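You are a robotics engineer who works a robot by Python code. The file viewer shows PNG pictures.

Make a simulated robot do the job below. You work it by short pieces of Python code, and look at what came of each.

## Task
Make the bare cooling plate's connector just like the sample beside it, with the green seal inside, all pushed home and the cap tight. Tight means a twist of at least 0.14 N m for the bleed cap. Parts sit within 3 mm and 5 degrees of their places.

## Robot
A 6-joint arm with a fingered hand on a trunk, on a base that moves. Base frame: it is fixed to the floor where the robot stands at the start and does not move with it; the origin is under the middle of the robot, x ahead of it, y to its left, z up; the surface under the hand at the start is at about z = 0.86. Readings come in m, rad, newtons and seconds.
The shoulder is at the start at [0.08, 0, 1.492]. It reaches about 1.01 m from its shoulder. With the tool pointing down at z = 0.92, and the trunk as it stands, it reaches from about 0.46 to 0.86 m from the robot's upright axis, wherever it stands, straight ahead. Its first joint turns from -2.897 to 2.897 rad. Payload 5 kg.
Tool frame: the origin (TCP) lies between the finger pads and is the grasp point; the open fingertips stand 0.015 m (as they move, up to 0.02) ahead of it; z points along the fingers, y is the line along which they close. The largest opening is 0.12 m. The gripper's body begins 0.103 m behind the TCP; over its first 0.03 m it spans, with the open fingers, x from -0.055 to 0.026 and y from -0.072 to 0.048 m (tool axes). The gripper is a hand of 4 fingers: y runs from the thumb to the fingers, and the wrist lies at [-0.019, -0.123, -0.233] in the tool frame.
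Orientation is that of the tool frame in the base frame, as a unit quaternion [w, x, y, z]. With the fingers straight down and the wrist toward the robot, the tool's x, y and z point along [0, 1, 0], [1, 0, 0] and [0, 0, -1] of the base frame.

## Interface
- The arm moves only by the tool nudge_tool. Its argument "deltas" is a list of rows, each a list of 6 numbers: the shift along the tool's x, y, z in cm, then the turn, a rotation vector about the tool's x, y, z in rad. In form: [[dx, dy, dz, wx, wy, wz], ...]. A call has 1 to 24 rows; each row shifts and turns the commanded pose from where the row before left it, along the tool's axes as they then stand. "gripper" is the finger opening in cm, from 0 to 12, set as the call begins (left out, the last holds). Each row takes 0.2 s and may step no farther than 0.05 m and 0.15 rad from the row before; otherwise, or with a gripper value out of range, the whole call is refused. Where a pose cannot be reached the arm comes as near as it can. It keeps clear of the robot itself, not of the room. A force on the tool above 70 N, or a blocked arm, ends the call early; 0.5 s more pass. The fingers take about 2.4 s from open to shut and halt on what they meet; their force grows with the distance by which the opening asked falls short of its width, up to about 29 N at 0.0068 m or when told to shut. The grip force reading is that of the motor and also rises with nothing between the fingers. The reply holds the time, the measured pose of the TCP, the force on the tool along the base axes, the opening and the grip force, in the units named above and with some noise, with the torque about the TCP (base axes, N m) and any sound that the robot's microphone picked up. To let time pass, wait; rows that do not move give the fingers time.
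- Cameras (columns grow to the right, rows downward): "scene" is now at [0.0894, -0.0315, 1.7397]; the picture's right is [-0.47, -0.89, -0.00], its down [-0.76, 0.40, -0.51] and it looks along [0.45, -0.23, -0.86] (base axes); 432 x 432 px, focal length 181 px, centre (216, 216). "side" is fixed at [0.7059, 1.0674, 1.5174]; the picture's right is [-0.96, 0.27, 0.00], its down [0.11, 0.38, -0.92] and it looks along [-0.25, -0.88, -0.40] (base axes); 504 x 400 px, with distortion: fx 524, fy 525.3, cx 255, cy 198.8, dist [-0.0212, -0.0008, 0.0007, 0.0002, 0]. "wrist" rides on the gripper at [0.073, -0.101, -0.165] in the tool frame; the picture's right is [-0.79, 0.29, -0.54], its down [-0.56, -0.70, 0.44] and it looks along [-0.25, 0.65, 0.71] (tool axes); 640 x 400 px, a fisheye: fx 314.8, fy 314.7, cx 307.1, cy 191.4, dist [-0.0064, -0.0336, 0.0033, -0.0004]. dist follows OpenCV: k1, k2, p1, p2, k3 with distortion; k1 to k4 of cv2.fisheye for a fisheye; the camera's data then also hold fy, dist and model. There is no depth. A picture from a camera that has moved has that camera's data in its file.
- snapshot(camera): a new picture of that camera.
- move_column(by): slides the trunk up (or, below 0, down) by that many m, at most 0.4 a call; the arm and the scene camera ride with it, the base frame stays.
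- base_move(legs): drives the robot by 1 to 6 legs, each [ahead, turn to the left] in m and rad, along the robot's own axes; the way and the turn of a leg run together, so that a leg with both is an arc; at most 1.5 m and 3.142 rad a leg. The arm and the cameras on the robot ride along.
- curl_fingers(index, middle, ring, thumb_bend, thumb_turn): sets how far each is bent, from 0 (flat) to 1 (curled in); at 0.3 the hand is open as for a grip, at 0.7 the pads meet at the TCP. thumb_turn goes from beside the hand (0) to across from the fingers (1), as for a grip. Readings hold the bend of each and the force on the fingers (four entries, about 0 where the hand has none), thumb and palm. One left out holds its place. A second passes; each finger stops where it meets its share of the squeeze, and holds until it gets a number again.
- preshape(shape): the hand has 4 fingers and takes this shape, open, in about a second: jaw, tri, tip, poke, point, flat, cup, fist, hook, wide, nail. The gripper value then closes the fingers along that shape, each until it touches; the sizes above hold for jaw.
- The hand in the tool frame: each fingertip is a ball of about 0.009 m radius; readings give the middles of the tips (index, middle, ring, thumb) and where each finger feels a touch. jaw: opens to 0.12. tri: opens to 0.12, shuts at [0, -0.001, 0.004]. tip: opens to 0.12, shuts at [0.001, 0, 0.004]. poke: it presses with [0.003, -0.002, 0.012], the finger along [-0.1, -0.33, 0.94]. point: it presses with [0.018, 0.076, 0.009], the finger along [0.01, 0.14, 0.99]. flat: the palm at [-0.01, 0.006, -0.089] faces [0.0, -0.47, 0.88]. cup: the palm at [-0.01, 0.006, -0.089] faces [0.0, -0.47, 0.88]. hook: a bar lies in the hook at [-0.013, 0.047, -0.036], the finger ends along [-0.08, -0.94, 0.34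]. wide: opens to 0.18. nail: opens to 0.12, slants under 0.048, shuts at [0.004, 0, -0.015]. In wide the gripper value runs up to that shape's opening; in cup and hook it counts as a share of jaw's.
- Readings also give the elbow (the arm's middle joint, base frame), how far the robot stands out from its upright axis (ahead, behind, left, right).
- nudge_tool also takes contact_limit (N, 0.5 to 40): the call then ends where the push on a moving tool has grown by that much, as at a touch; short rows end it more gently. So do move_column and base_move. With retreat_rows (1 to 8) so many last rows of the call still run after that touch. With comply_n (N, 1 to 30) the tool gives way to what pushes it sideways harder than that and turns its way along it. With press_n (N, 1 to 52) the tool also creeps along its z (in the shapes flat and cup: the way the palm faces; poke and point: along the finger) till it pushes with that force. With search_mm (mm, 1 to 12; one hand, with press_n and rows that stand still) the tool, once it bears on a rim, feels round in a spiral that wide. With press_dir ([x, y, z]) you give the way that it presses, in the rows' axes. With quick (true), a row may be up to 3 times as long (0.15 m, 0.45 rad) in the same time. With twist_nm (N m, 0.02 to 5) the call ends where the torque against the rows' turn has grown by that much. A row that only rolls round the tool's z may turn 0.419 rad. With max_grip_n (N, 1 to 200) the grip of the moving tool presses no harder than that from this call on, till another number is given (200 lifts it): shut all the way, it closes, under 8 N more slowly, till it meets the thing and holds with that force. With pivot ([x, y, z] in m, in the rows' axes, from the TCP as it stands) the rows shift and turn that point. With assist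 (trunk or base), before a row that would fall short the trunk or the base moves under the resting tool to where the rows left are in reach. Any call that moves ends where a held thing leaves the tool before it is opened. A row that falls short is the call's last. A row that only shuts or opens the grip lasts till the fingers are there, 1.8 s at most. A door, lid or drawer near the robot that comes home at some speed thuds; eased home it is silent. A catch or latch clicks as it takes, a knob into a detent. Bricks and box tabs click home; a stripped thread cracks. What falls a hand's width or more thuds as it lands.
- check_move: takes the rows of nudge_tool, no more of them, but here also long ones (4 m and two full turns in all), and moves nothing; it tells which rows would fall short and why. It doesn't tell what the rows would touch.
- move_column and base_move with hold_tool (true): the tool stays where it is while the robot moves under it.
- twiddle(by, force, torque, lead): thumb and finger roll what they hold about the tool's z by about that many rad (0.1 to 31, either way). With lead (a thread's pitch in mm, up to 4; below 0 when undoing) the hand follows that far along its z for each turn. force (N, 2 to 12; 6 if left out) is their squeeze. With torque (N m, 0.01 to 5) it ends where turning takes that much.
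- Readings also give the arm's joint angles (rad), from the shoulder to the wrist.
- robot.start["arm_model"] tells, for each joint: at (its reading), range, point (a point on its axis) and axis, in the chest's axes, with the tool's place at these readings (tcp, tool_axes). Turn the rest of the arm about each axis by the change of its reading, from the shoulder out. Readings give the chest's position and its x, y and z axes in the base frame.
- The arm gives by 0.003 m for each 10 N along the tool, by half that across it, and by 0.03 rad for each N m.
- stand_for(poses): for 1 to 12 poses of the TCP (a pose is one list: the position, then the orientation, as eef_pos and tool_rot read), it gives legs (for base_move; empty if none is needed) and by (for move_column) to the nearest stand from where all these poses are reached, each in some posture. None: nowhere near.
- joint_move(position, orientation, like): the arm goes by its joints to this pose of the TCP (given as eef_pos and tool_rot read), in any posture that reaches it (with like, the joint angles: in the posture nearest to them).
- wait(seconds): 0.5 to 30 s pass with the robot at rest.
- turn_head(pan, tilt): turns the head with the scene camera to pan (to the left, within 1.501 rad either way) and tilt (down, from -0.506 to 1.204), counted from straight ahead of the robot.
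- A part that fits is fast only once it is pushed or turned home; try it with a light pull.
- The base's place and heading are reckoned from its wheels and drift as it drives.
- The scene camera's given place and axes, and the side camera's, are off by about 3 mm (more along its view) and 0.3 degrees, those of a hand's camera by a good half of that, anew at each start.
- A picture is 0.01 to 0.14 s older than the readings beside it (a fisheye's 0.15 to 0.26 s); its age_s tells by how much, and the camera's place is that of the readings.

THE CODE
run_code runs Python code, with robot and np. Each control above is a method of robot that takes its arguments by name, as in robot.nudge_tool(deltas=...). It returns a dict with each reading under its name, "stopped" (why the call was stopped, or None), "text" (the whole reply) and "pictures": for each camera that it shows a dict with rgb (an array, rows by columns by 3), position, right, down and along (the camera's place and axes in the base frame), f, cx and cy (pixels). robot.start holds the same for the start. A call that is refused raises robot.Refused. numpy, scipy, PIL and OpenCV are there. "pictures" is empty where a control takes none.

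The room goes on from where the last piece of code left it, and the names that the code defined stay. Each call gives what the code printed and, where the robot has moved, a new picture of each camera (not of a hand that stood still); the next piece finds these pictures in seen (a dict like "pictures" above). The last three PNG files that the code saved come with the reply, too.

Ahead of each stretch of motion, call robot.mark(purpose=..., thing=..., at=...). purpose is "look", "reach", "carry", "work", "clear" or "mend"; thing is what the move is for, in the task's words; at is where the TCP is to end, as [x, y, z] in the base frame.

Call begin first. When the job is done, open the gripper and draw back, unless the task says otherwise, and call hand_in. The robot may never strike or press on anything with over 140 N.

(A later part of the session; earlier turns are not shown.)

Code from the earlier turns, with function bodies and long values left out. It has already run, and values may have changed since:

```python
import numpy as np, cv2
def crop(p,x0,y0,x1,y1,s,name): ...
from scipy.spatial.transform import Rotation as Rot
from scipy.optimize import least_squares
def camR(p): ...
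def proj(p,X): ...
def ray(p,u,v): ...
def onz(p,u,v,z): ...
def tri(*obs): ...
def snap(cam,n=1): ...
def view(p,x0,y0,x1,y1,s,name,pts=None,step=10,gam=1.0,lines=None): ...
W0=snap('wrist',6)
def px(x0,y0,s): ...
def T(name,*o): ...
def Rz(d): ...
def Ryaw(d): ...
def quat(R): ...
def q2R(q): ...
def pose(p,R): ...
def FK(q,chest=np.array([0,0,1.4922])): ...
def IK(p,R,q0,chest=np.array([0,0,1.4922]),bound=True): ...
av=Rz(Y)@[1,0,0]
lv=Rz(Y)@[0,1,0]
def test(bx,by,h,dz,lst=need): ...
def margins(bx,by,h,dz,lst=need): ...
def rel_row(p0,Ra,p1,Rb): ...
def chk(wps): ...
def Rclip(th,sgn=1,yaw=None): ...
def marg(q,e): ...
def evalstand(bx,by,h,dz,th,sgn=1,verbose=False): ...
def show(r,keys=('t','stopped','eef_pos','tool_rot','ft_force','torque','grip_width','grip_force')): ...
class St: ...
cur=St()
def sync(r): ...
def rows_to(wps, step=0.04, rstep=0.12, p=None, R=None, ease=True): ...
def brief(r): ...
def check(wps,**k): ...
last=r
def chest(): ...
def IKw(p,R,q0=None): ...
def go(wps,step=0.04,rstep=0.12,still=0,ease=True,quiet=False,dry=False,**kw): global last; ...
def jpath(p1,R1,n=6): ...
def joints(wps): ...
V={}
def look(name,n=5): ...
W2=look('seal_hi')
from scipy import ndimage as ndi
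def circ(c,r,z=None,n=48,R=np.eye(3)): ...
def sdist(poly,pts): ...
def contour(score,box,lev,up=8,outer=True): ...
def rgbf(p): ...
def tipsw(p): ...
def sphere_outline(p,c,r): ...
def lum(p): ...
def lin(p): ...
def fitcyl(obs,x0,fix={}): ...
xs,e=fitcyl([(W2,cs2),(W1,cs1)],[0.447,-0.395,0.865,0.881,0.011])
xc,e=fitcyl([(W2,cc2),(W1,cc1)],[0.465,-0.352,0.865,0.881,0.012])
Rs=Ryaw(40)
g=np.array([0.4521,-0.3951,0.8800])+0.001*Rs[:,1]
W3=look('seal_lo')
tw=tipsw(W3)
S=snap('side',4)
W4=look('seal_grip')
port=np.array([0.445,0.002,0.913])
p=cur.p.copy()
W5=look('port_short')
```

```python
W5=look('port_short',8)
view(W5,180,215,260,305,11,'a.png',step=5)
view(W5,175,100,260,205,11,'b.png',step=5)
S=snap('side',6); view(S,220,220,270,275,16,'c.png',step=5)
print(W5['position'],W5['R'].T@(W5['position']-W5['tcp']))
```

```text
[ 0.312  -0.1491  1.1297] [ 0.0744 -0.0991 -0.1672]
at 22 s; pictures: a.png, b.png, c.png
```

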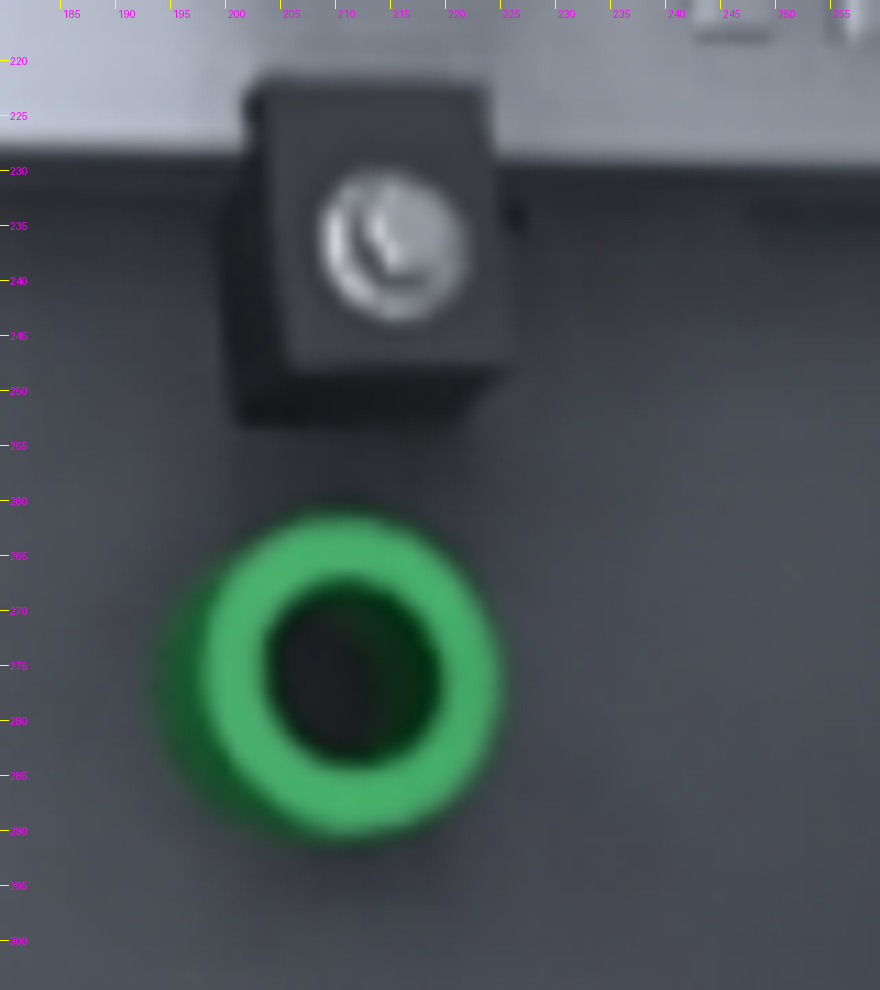

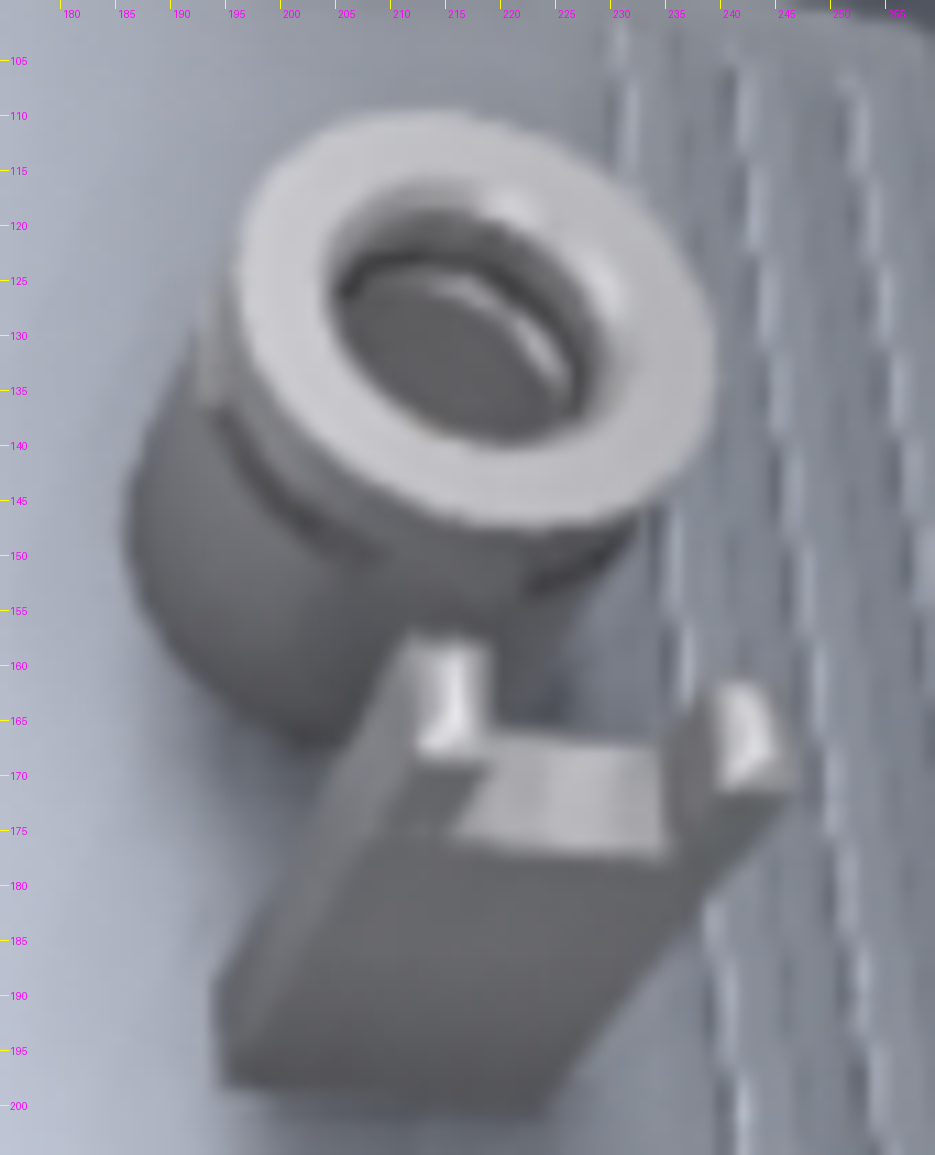

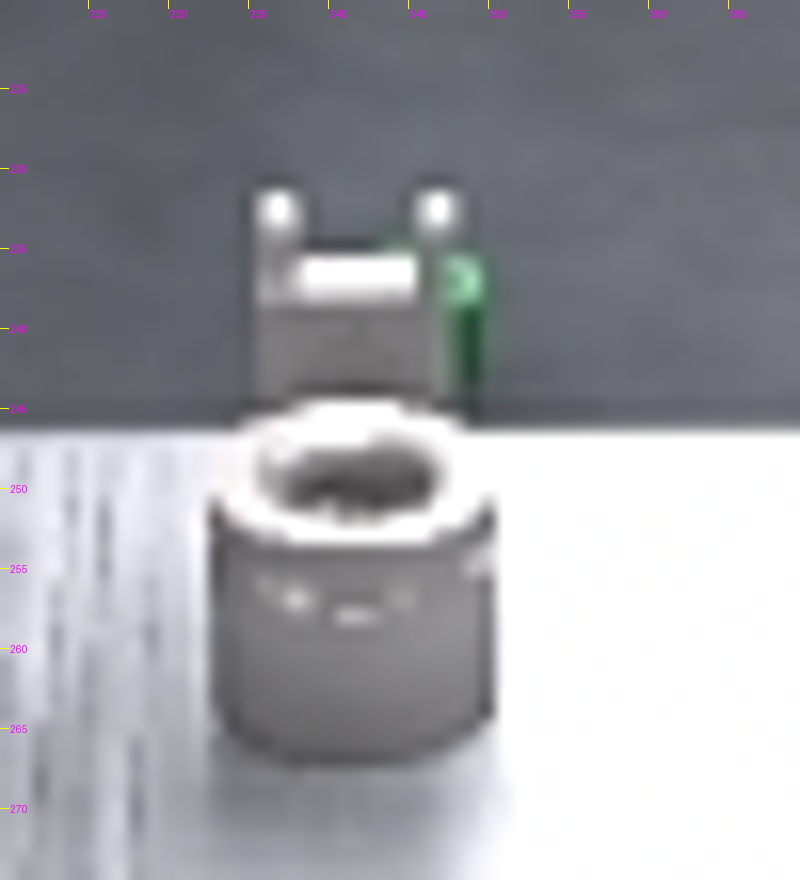

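```python
CAMP=np.array([0.0728,-0.1009,-0.1654])
CAMR=camR(W0)@q2R([0,0.70711,0.70711,0])   # camera axes in the tool frame
def cam_tcp(p):
    R=camR(p).T@CAMR; U,_,Vt=np.linalg.svd(R); R=U@Vt
    return p['position']-R@CAMP,R
for k,p in V.items(): print(k,cam_tcp(p)[0]-p['tcp'],Rot.from_matrix(cam_tcp(p)[1]@p['R'].T).as_rotvec())
def look(name,n=5):
    snap('wrist',2)
    p=snap('wrist',n); p['tcp'],p['R']=cam_tcp(p); p['tips']=np.array(last['fingertips']); V[name]=p; return p
def green(p): a=rgbf(p); return a[...,1]-(a[...,0]+a[...,2])/2
c=contour(green(W5),(188,255,232,297),16)
ct=contour(rgbf(W5)[...,1],(192,255,232,297),125)
def fitcirc(obs,x0,fix={}):
    names=['x','y','z','r']
    def f(x):
        out=[sdist(proj(p,circ(x[:3],x[3])),c) for p,c in obs]
        out.append([(x[names.index(k)]-v)*1e5 for k,v in fix.items()])
        return np.concatenate(out)
    s=least_squares(f,x0,loss='soft_l1',f_scale=0.3,x_scale=1e-3,diff_step=1e-5)
    return s.x,np.median(abs(s.fun))
X=onz(W5,211.3,276,0.876)
for z in (0.873,0.876,0.879): print(fitcirc([(W5,ct)],[*X,0.012],{'z':z}))
xs2,_=fitcirc([(W5,ct)],[*X,0.012],{'z':0.8755})
pb=px(175,100,11)
pout=np.array([pb(*q) for q in [(430,110),(340,128),(265,185),(238,270),(255,355),(330,450),(430,512),(530,527),(620,510),(695,445),(718,360),(698,275),(630,190),(530,130)]])
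pin=np.array([pb(*q) for q in [(440,178),(370,198),(327,265),(345,345),(420,420),(510,450),(590,430),(635,360),(612,270),(535,200)]])
for z in (0.909,0.911,0.913): print('port',fitcirc([(W5,pout)],[0.445,0,z,0.022],{'z':z}),fitcirc([(W5,pin)],[0.445,0,z,0.014],{'z':z}))
for nm,uv,z in [('clamp c1',(205.5,247.7),0.88),('clamp c2',(226,247.5),0.88),('clamp base',(201,253),0.86),('plate fr',(281,229.7),0.873),('plate nr',(132,226),0.873),('plate nl',(145,82.5),0.873),('plate fl',(260,103),0.873)]:
    X=onz(W5,*uv,z); print(nm,X,av@X,lv@X)
print(xs2,av@xs2[:3],lv@xs2[:3])
print(tri((W5,281,229.7),(W2,228.3,38.8)),tri((W5,132,226),(W2,124,12)),tri((W5,215.3,236.7),(W2,177,22)))
```

```text
seal_hi [ 0.0005 -0.001  -0.0005] [ 0.0007 -0.0006  0.0004]
seal_lo [ 0.0007 -0.0012  0.0006] [-0.0018 -0.0016 -0.0014]
seal_grip [-0.0002 -0.0007 -0.    ] [ 0.0026 -0.0016  0.0035]
port_short [-0.      0.0024  0.0015] [-0.0018  0.0021  0.0022]
(array([ 0.4063, -0.1217,  0.873 ,  0.0121]), np.float64(0.17253141662175153))
(array([ 0.4052, -0.122 ,  0.876 ,  0.012 ]), np.float64(0.17253141657579363))
(array([ 0.4041, -0.1223,  0.879 ,  0.0119]), np.float64(0.17253141627890045))
port (array([0.4471, 0.0012, 0.909 , 0.0221]), np.float64(0.14384261536272902)) (array([0.4472, 0.0013, 0.909 , 0.0143]), np.float64(0.06455026031517175))
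port (array([ 0.4459, -0.0001,  0.911 ,  0.0219]), np.float64(0.14384259956156598)) (array([ 0.446 , -0.    ,  0.911 ,  0.0142]), np.float64(0.06455025938764258))
port (array([ 0.4447, -0.0015,  0.913 ,  0.0217]), np.float64(0.14384261697350098)) (array([ 0.4448, -0.0014,  0.913 ,  0.014 ]), np.float64(0.06455026220868199))
clamp c1 [ 0.4081 -0.0981  0.88  ] 0.41948487099685267 0.013774846787446027
clamp c2 [ 0.4263 -0.1031  0.88  ] 0.4384034881776737 0.013867757142952488
clamp base [ 0.4097 -0.0976  0.86  ] 0.4209043252020905 0.014714410370820353
plate fr [ 0.4933 -0.101   0.873 ] 0.5023973124309589 0.03357779371231818
plate nr [ 0.3528 -0.0622  0.873 ] 0.35666905398887067 0.03371082162189446
plate nl [0.3981 0.0967 0.873 ] 0.3581232004180578 0.1989510734738737
plate fl [0.539  0.0594 0.873 ] 0.5038598228068596 0.20037845535463408
[ 0.4053 -0.1219  0.8755  0.012 ] 0.4231704106613948 -0.009910377403885827
(array([ 0.4955, -0.1006,  0.8709]), [array([ 0.6, -0.2]), array([-0.5,  0.2])]) (array([ 0.3538, -0.0615,  0.8709]), [array([ 0.7, -0.2]), array([-0.5,  0.1])]) (array([ 0.4213, -0.0912,  0.8805]), [array([ 1.1, -0.4]), array([-0.8,  0.2])])
at 22 s; pictures: none, as the robot has not moved
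```

```python
Rs=Ryaw(3)
g=np.array([0.4053,-0.1219,0.874])+0.002*Rs[:,1]-0.0015*Rs[:,0]
robot.mark(purpose='mend',thing='green seal',at=g.tolist())
cur.p,cur.R=W5['tcp'].copy(),q2R(last['tool_rot'])
r=go([(g+[0.004,-0.004,0.05],Ryaw(12)),(g+[0,0,0.02],Rs)],step=0.02,gripper=3.8,still=2)
W6=look('seal2_hi'); print(W6['tcp'],W6['tcp']-cur.p)
view(W6,215,180,345,320,8,'a.png',lines=[circ(xs2[:2],0.012,z) for z in (0.8605,0.8755)])
```

```text
rows 9 err mm [-0.2  1.4  1.8] rot [-0.001  0.001  0.004]
t: 24.3 | eef_pos: [0.4072, -0.1219, 0.8958] | tool_rot: [0.0, 0.687, 0.727, -0.001] | ft_force: [0.6, -0.2, 0.2] | mean force: [-0.01, -0.06, -0.37] | torque: [0.01, 0.0, -0.01] | grip_width: 0.0364 | grip_force: 0.1 | shape: tip | bend: [0.57, 0.93, 0.95, 0.58, 1.0] | finger forces: [0.0, 0.0, 0.1, 0.1, 0.1, 0.0] | fingertips: [[0.0002, 0.0269, 0.0055], [-0.0121, -0.0038, -0.0557], [-0.033, -0.0077, -0.0648], [0.0, -0.0287, 0.0033]] | joint angles: [-0.023, 0.005, 0.0, 2.08, 0.012, -1.44, -0.021] | joints allow a turn about the tool's z of: [1.396, -1.571]
[ 0.4082 -0.1211  0.8963] [0.0009 0.0022 0.0023]
at 24 s; pictures: scene, wrist, side, a.png
```

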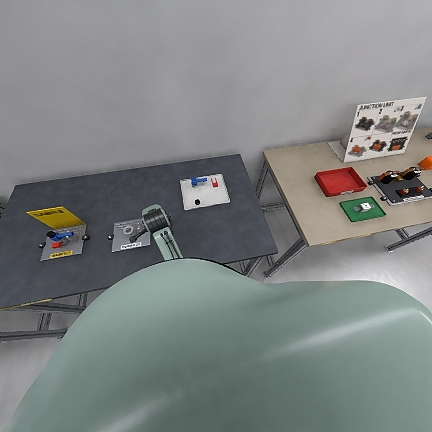

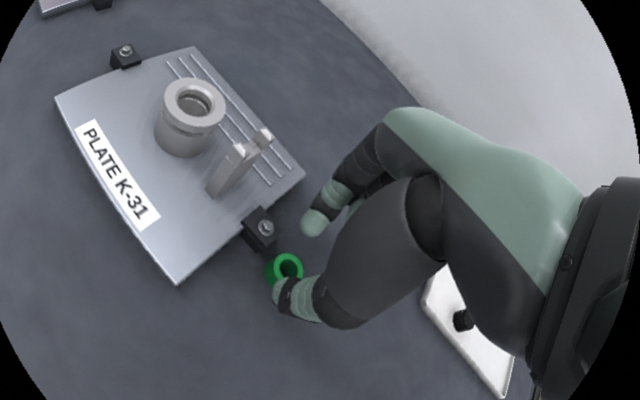

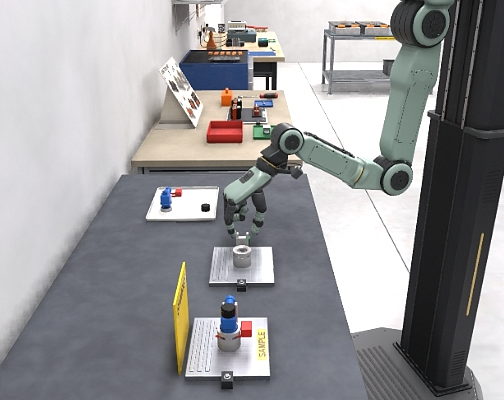

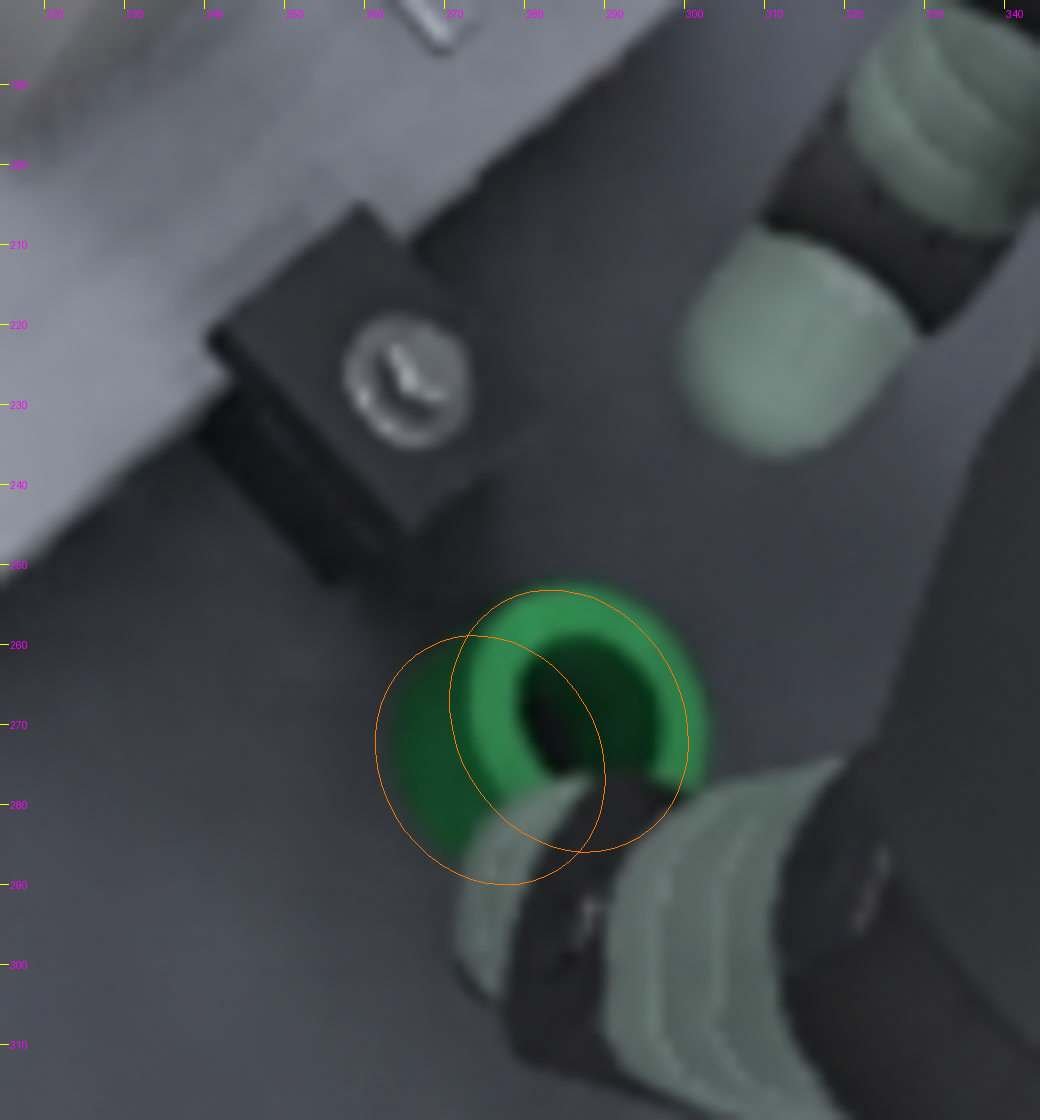

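```python
ct=contour(rgbf(W6)[...,1],(268,247,308,278),100); ct=ct[ct[:,1]<274]
for z in (0.8735,0.8755,0.8775):
    x,e=fitcirc([(W6,ct)],xs2,{'z':z,'r':0.012}); print(x,e,W6['R'].T@(x[:3]-W6['tcp']))
x,e=fitcirc([(W6,ct)],xs2,{'z':0.8755,'r':0.012})
d=W6['R'].T@(x[:3]-W6['tcp'])
want=np.array([0.0015,-0.0018])
tgt=cur.p+Rs[:,0]*(d[0]-want[0])+Rs[:,1]*(d[1]-want[1]); print(tgt-cur.p)
r=go([(tgt+[0,0,-0.008],Rs),(tgt+[0,0,-0.018],Rs)],step=0.006,ease=False,contact_limit=3)
if not r['stopped']:
    r=go([(cur.p+[0,0,-0.008],Rs)],step=0.001,ease=False,contact_limit=1.5)
W7=look('seal2_lo'); print(W7['tcp'])
view(W7,235,180,365,320,8,'a.png')
```

```text
[ 0.4076 -0.1242  0.8735  0.012 ] 0.32394429849851214 [-0.0031 -0.0009  0.0228]
[ 0.4063 -0.1235  0.8755  0.012 ] 0.394060094114721 [-0.0024 -0.0021  0.0208]
[ 0.4051 -0.1229  0.8775  0.012 ] 0.4904619251962856 [-0.0017 -0.0033  0.0188]
[-0.0001 -0.0039  0.    ]
rows 4 err mm [0.3 2.1 1.3] rot [-0.001  0.001  0.004]
t: 25.5 | eef_pos: [0.4076, -0.1251, 0.8773] | tool_rot: [0.0, 0.687, 0.727, -0.001] | ft_force: [0.1, -0.4, -0.1] | torque: [-0.01, 0.01, 0.0] | grip_width: 0.0364 | grip_force: 0.2 | shape: tip | bend: [0.57, 0.93, 0.95, 0.58, 1.0] | finger forces: [0.0, 0.1, 0.1, 0.0, 0.1, 0.1] | fingertips: [[0.0002, 0.0269, 0.0055], [-0.0121, -0.0038, -0.0557], [-0.033, -0.0077, -0.0648], [0.0, -0.0287, 0.0033]] | joint angles: [-0.01, -0.012, 0.0, 2.044, 0.021, -1.389, -0.033] | joints allow a turn about the tool's z of: [1.396, -1.571]
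rows 8 err mm [-0.1  2.2  7.9] rot [-0.001  0.001  0.004]
t: 26.9 | eef_pos: [0.4072, -0.125, 0.8759] | tool_rot: [0.0, 0.687, 0.727, -0.001] | ft_force: [-1.1, -0.4, 0.9] | torque: [0.01, -0.01, -0.01] | grip_width: 0.0378 | grip_force: 0.1 | shape: tip | bend: [0.57, 0.93, 0.95, 0.58, 1.0] | finger forces: [0.2, 0.0, 0.0, 0.1, 0.1, 0.1] | fingertips: [[-0.0004, 0.0277, 0.0054], [-0.0121, -0.0038, -0.0557], [-0.033, -0.0077, -0.0648], [0.0, -0.0287, 0.0033]] | joint angles: [-0.01, -0.014, 0.0, 2.039, 0.021, -1.379, -0.033] | joints allow a turn about the tool's z of: [1.396, -1.571] | stopped in row 5: the force on the tool changed by as much as was asked; the commanded pose now lies on the row's line, as far along as the tool got
[ 0.4078 -0.1252  0.8745]
at 27 s; pictures: scene, wrist, side, a.png
```

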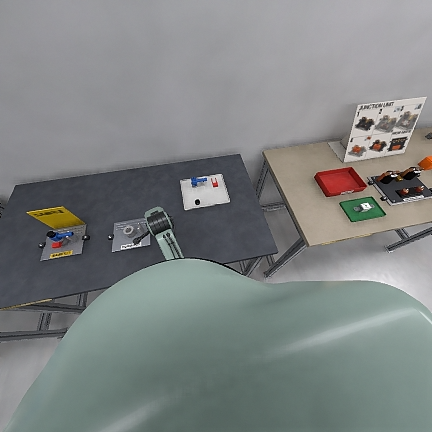

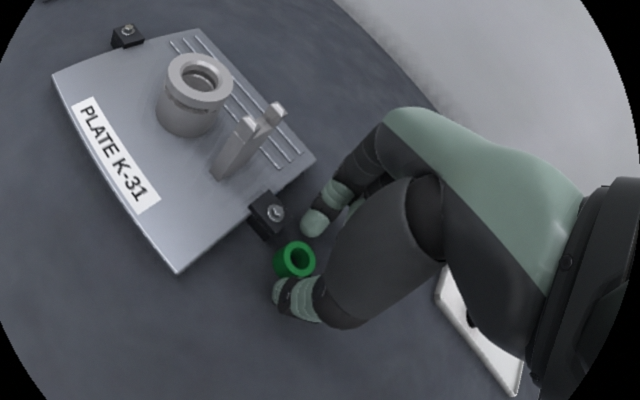

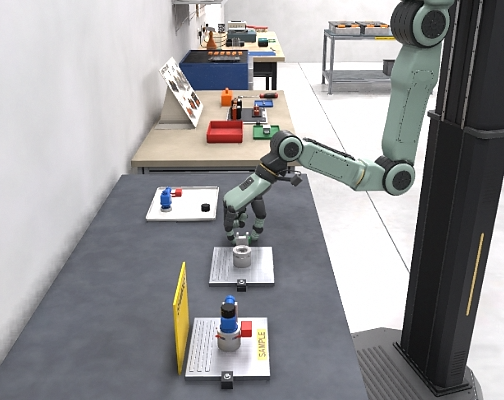

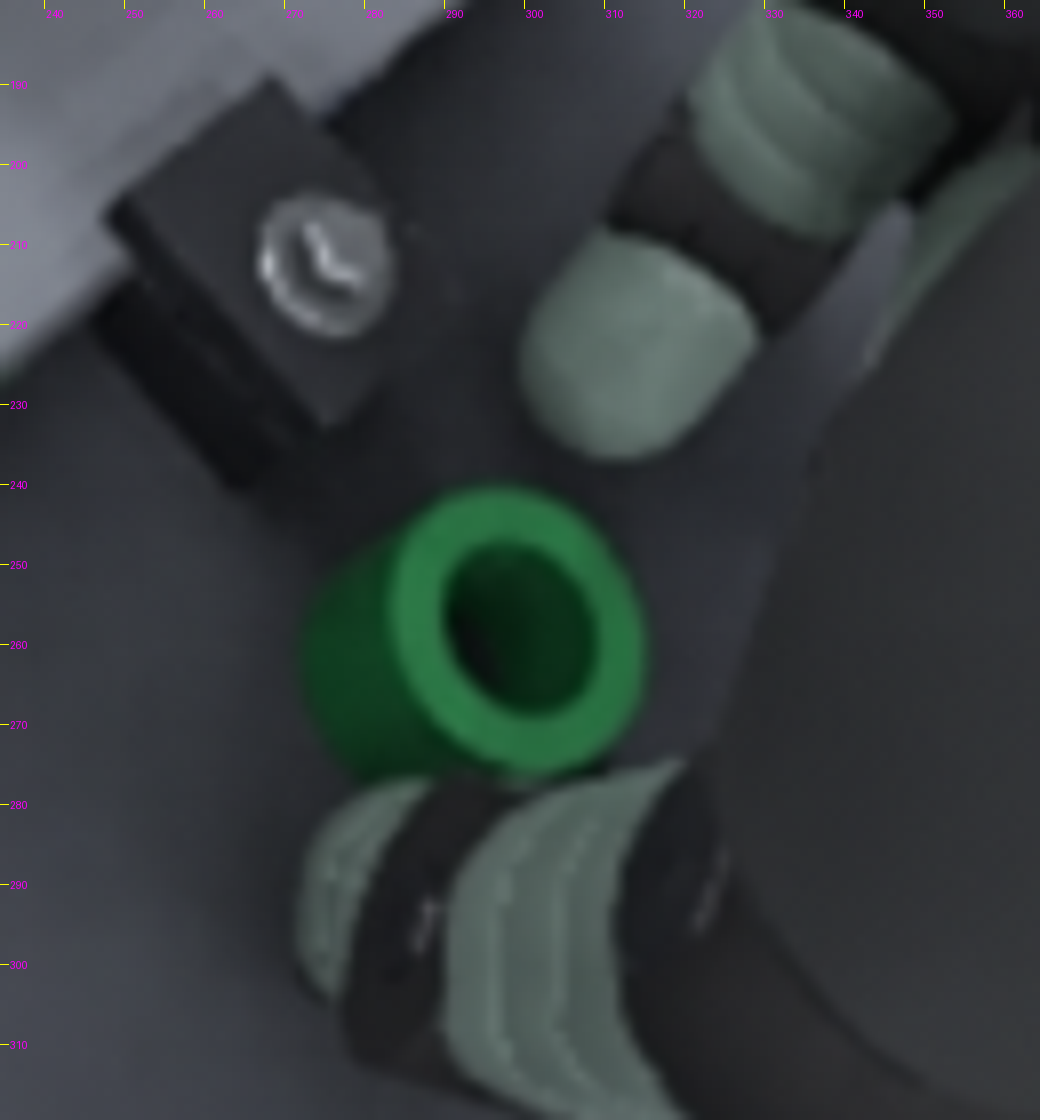

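```python
r=go([(cur.p+[0,0,-0.002],Rs)],still=2)
r=go([(cur.p,Rs)],gripper=0,max_grip_n=10,still=6)
W8=look('seal2_grip'); print(W8['tcp'])
view(W8,235,180,365,320,8,'a.png')
```

```text
rows 3 err mm [-0.3  0.4  1.7] rot [-0.001 -0.004 -0.004]
t: 27.9 | eef_pos: [0.4069, -0.1246, 0.8756] | tool_rot: [0.002, 0.69, 0.724, 0.001] | ft_force: [0.8, 0.5, 2.8] | mean force: [0.62, -0.56, 3.82] | torque: [0.0, -0.06, 0.02] | grip_width: 0.0393 | grip_force: 0.0 | shape: tip | bend: [0.56, 0.93, 0.95, 0.57, 1.0] | finger forces: [2.0, 0.0, 0.1, 0.1, 1.3, 0.1] | fingertips: [[-0.0004, 0.0277, 0.0054], [-0.0121, -0.0038, -0.0557], [-0.033, -0.0077, -0.0648], [0.0, -0.0287, 0.0033]] | touch: [[0.0039, 0.0314, 0.0148], -, -, [0.004, -0.0336, 0.0154]] | joint angles: [-0.016, -0.017, 0.0, 2.04, 0.012, -1.374, -0.021] | joints allow a turn about the tool's z of: [1.396, -1.571]
rows 7 err mm [0.2 0.5 2.2] rot [ 0.    -0.008 -0.004]
t: 29.9 | eef_pos: [0.4074, -0.1245, 0.8761] | tool_rot: [0.003, 0.69, 0.724, 0.003] | ft_force: [2.2, -0.1, 4.0] | mean force: [1.11, 0.02, 4.19] | torque: [0.01, -0.12, -0.02] | grip_width: 0.0183 | grip_force: 9.7 | shape: tip | bend: [0.63, 0.96, 0.98, 0.63, 1.0] | finger forces: [12.8, 0.1, 0.1, 0.0, 8.8, 0.1] | fingertips: [[0.0017, 0.0184, 0.0056], [-0.0107, -0.0036, -0.0617], [-0.0327, -0.0085, -0.0714], [-0.0007, -0.0189, 0.0027]] | touch: [[0.0027, 0.0146, 0.0083], -, -, [0.0017, -0.0116, 0.0031]] | joint angles: [-0.016, -0.019, 0.0, 2.04, 0.012, -1.37, -0.021] | joints allow a turn about the tool's z of: [1.396, -1.571]
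[ 0.4074 -0.1241  0.8765]
at 30 s; pictures: scene, wrist, side, a.png
```

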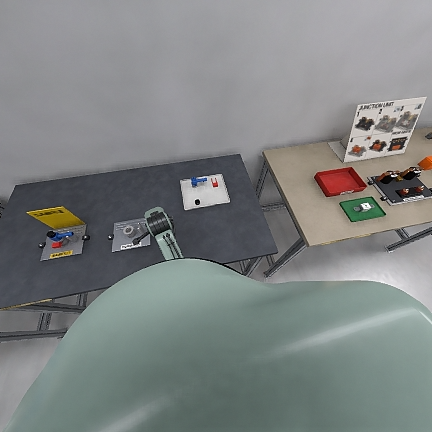

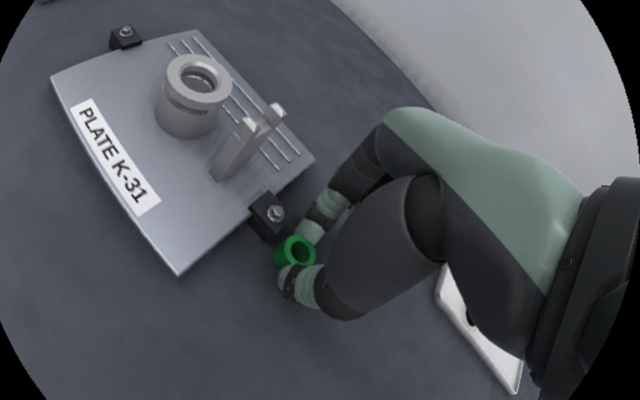

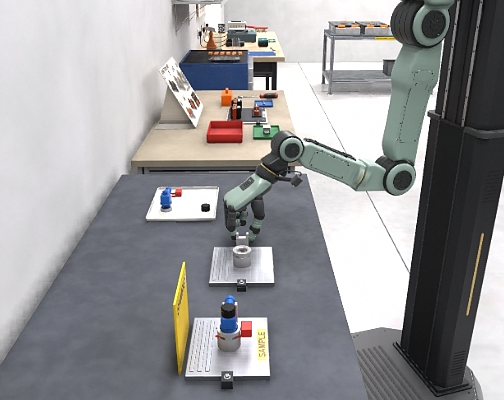

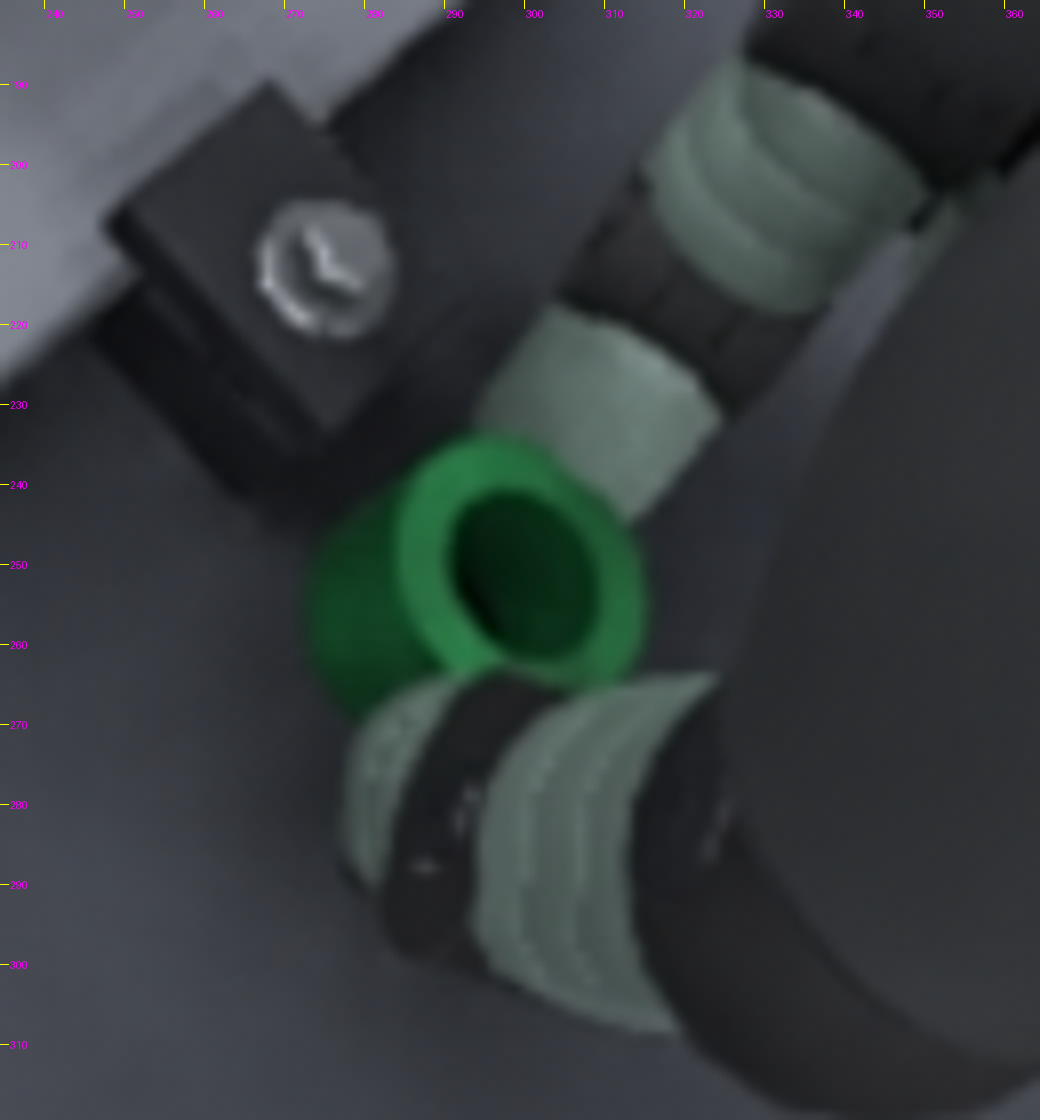

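```python
port=np.array([0.446,0.000,0.911])
held=np.array([0.0015,0.0003,0.0])
g=port-Rs@held+[0,0,0.0155]
robot.mark(purpose='carry',thing='green seal',at=g.tolist())
p=cur.p.copy()
r=go([(p+[0,0,0.025],Rs),(p+[0.003,0.008,0.06],Rs),(p+[0.012,0.04,0.08],Rs),(g-0.015*lv+[0,0,0.028],Rs),(g+[0,0,0.009],Rs)],step=0.022,still=2)
W9=look('seal_port'); print(W9['tcp'])
view(W9,225,190,355,330,8,'a.png',lines=[circ(port,0.022),circ(port,0.0142)])
```

```text
rows 12 err mm [1.  0.3 0.4] rot [-0.003 -0.    -0.007]
t: 32.5 | eef_pos: [0.4468, -0.0012, 0.9359] | tool_rot: [0.001, 0.691, 0.723, -0.001] | ft_force: [0.4, -1.1, -0.1] | mean force: [-0.25, 0.53, -0.2] | torque: [-0.01, 0.01, 0.0] | grip_width: 0.0175 | grip_force: 4.2 | shape: tip | bend: [0.63, 0.99, 1.0, 0.64, 1.0] | finger forces: [4.5, 0.0, 0.1, 0.1, 4.4, 0.0] | fingertips: [[0.0023, 0.0186, 0.005], [-0.0116, -0.0037, -0.0672], [-0.0329, -0.0063, -0.0758], [0.0005, -0.0199, 0.0032]] | touch: [[0.0029, 0.0109, 0.0046], -, -, [0.0018, -0.0117, 0.004]] | joint angles: [-0.316, 0.187, 0.0, 1.983, -0.168, -1.545, 0.227] | joints allow a turn about the tool's z of: [1.047, -1.745]
[ 0.4475 -0.0003  0.937 ]
at 32 s; pictures: scene, wrist, side, a.png
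```

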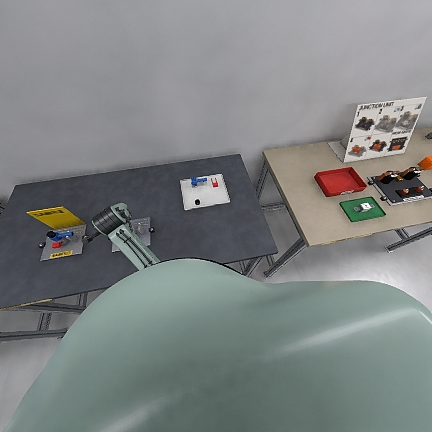

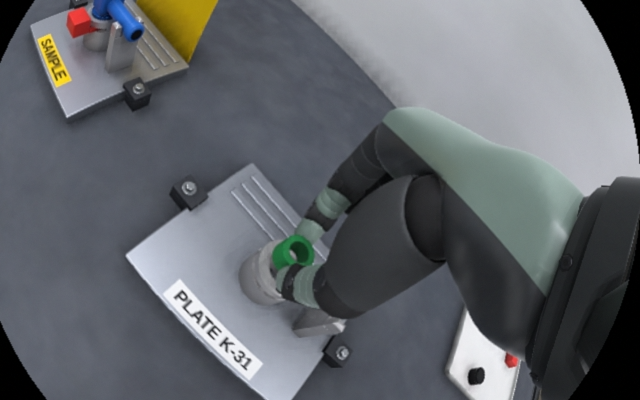

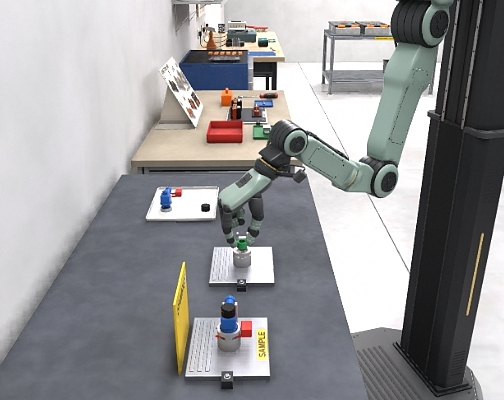

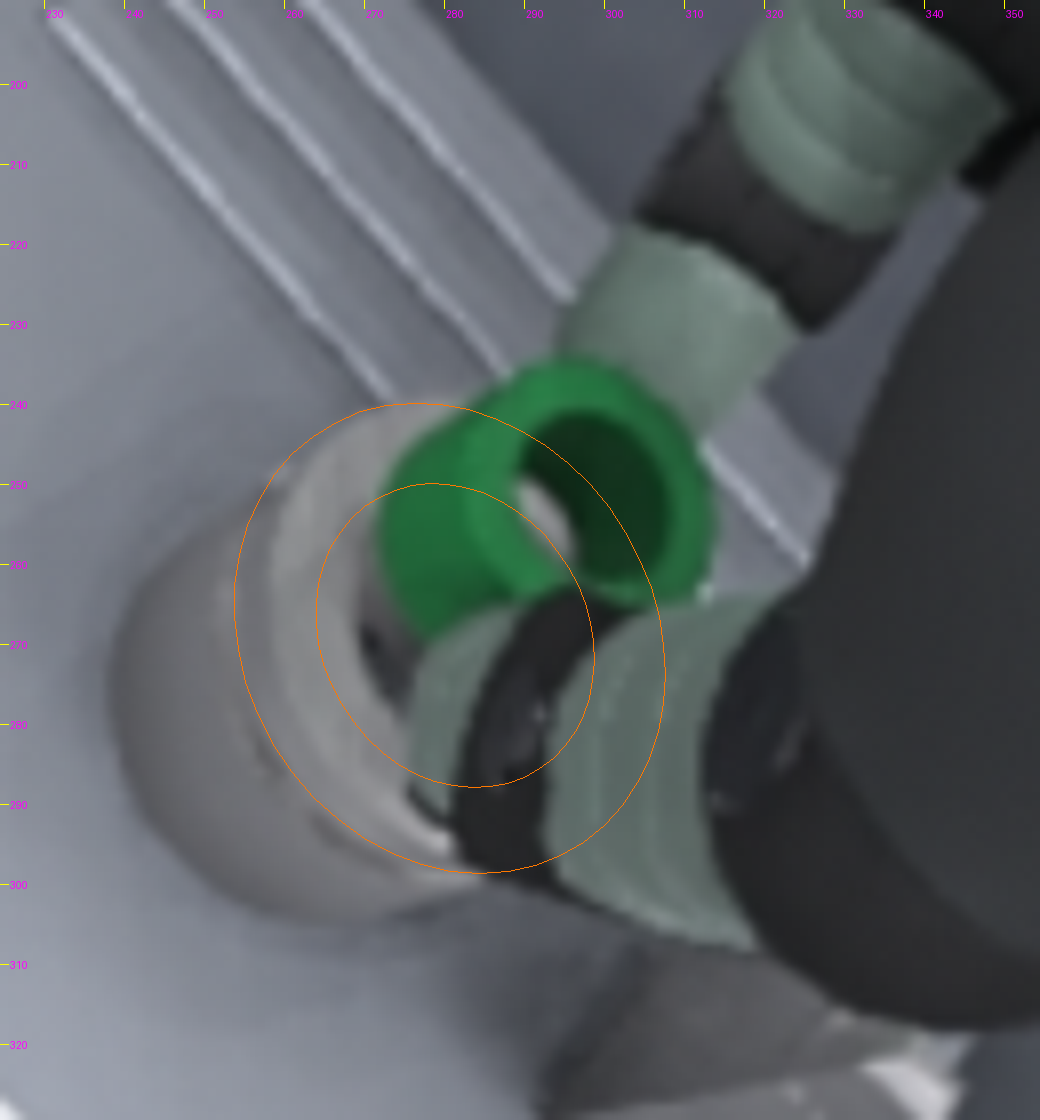

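```python
def adj(p,d,m=np.zeros(6)):
    # camera of view p with a pose correction d (world shift, rotvec about TCP) and mount error m (tool frame)
    Rt=Rot.from_rotvec(d[3:]).as_matrix()@p['R']; t=p['tcp']+d[:3]
    q={k:p[k] for k in ('f','fy','cx','cy','dist','model','rgb')}
    A=CAMR@Rot.from_rotvec(m[3:]).as_matrix().T@Rt.T
    q['position']=t+Rt@(CAMP+m[:3]); q['right'],q['down'],q['along']=A; q['tcp']=t; q['R']=Rt
    return q
def sample(img,uv): return np.stack([ndi.map_coordinates(img[...,k],[uv[...,1],uv[...,0]],order=3,mode='nearest',prefilter=False) for k in range(img.shape[2])],-1)
def find_edges(p,X,X2,rng=3.0,thr=4.0,pol=0):
    if 'spl' not in p: p['spl']=np.stack([ndi.spline_filter(rgbf(p)[...,k],3) for k in range(3)],-1)
    u=proj(p,X); t=proj(p,X2)-u; t/=np.linalg.norm(t,axis=1)[:,None]; n=np.c_[t[:,1],-t[:,0]]
    s=np.arange(-rng-.5,rng+.51,0.125)
    prof=sum(sample(p['spl'],u[:,None]+s[None,:,None]*n[:,None]+k*t[:,None]) for k in (-1,0,1))/3
    dd=prof[:,8:]-prof[:,:-8]; sm=s[4:-4]
    g=np.linalg.norm(dd,axis=2)/np.sqrt(3) if pol==0 else pol*dd.mean(2)
    j=g.argmax(1); ok=(j>0)&(j<len(sm)-1)&(g.max(1)>thr)&(u[:,0]>4)&(u[:,0]<p['rgb'].shape[1]-5)&(u[:,1]>4)&(u[:,1]<p['rgb'].shape[0]-5)
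    return u+sm[j][:,None]*n,n,ok
def plate_curves(x):
    # x: port x,y, yaw, plate a0,a1,l0,l1, zplate, ztop, Rout, Rin
    A=Rot.from_euler('z',x[2]).as_matrix(); o=np.array([x[0],x[1],0])
    W=lambda P:o+np.array(P)@A.T
    u=np.linspace(0.04,0.96,24); C={}
    def seg(a,b):
        a,b=np.array(a),np.array(b); return W(a+u[:,None]*(b-a)),W(a+(u[:,None]+1e-3)*(b-a))
    a0,a1,l0,l1,zp,zt,Ro,Ri=x[3:11]
    C['near']=seg([a0,l1,zp],[a0,l0,zp]); C['right']=seg([a0,l0,zp],[a1,l0,zp]); C['far']=seg([a1,l0,zp],[a1,l1,zp]); C['left']=seg([a1,l1,zp],[a0,l1,zp])
    t=np.radians(np.arange(0,360,7.5))
    def cc(r,z): return W(np.c_[r*np.cos(t),r*np.sin(t),z+0*t]),W(np.c_[r*np.cos(t+1e-3),r*np.sin(t+1e-3),z+0*t])
    C['top']=cc(Ro,zt); C['in']=cc(Ri,zt); C['base']=cc(Ro,zp)
    return C
xp=np.array([0.446,0.0,np.radians(-15.7),-0.072,0.074,-0.085,0.081,0.872,0.911,0.022,0.0142])
def drawC(p,C,box,s,name,gam=1.0):
    view(p,*box,s,name,pts=np.concatenate([c[0] for c in C.values()]),gam=gam,step=20)
for nm,k,box in [('a.png','port_short',(120,70,300,250)),('b.png','seal2_lo',(40,20,330,290)),('c.png','seal_port',(110,150,370,400))]:
    p=V[k]; p['tcp'],p['R']=cam_tcp(p)
    drawC(p,plate_curves(xp),box,1000/(box[2]-box[0]),nm)
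for p in V.values(): p['tcp'],p['R']=cam_tcp(p)
```

```text
at 32 s; pictures: a.png, b.png, c.png
```

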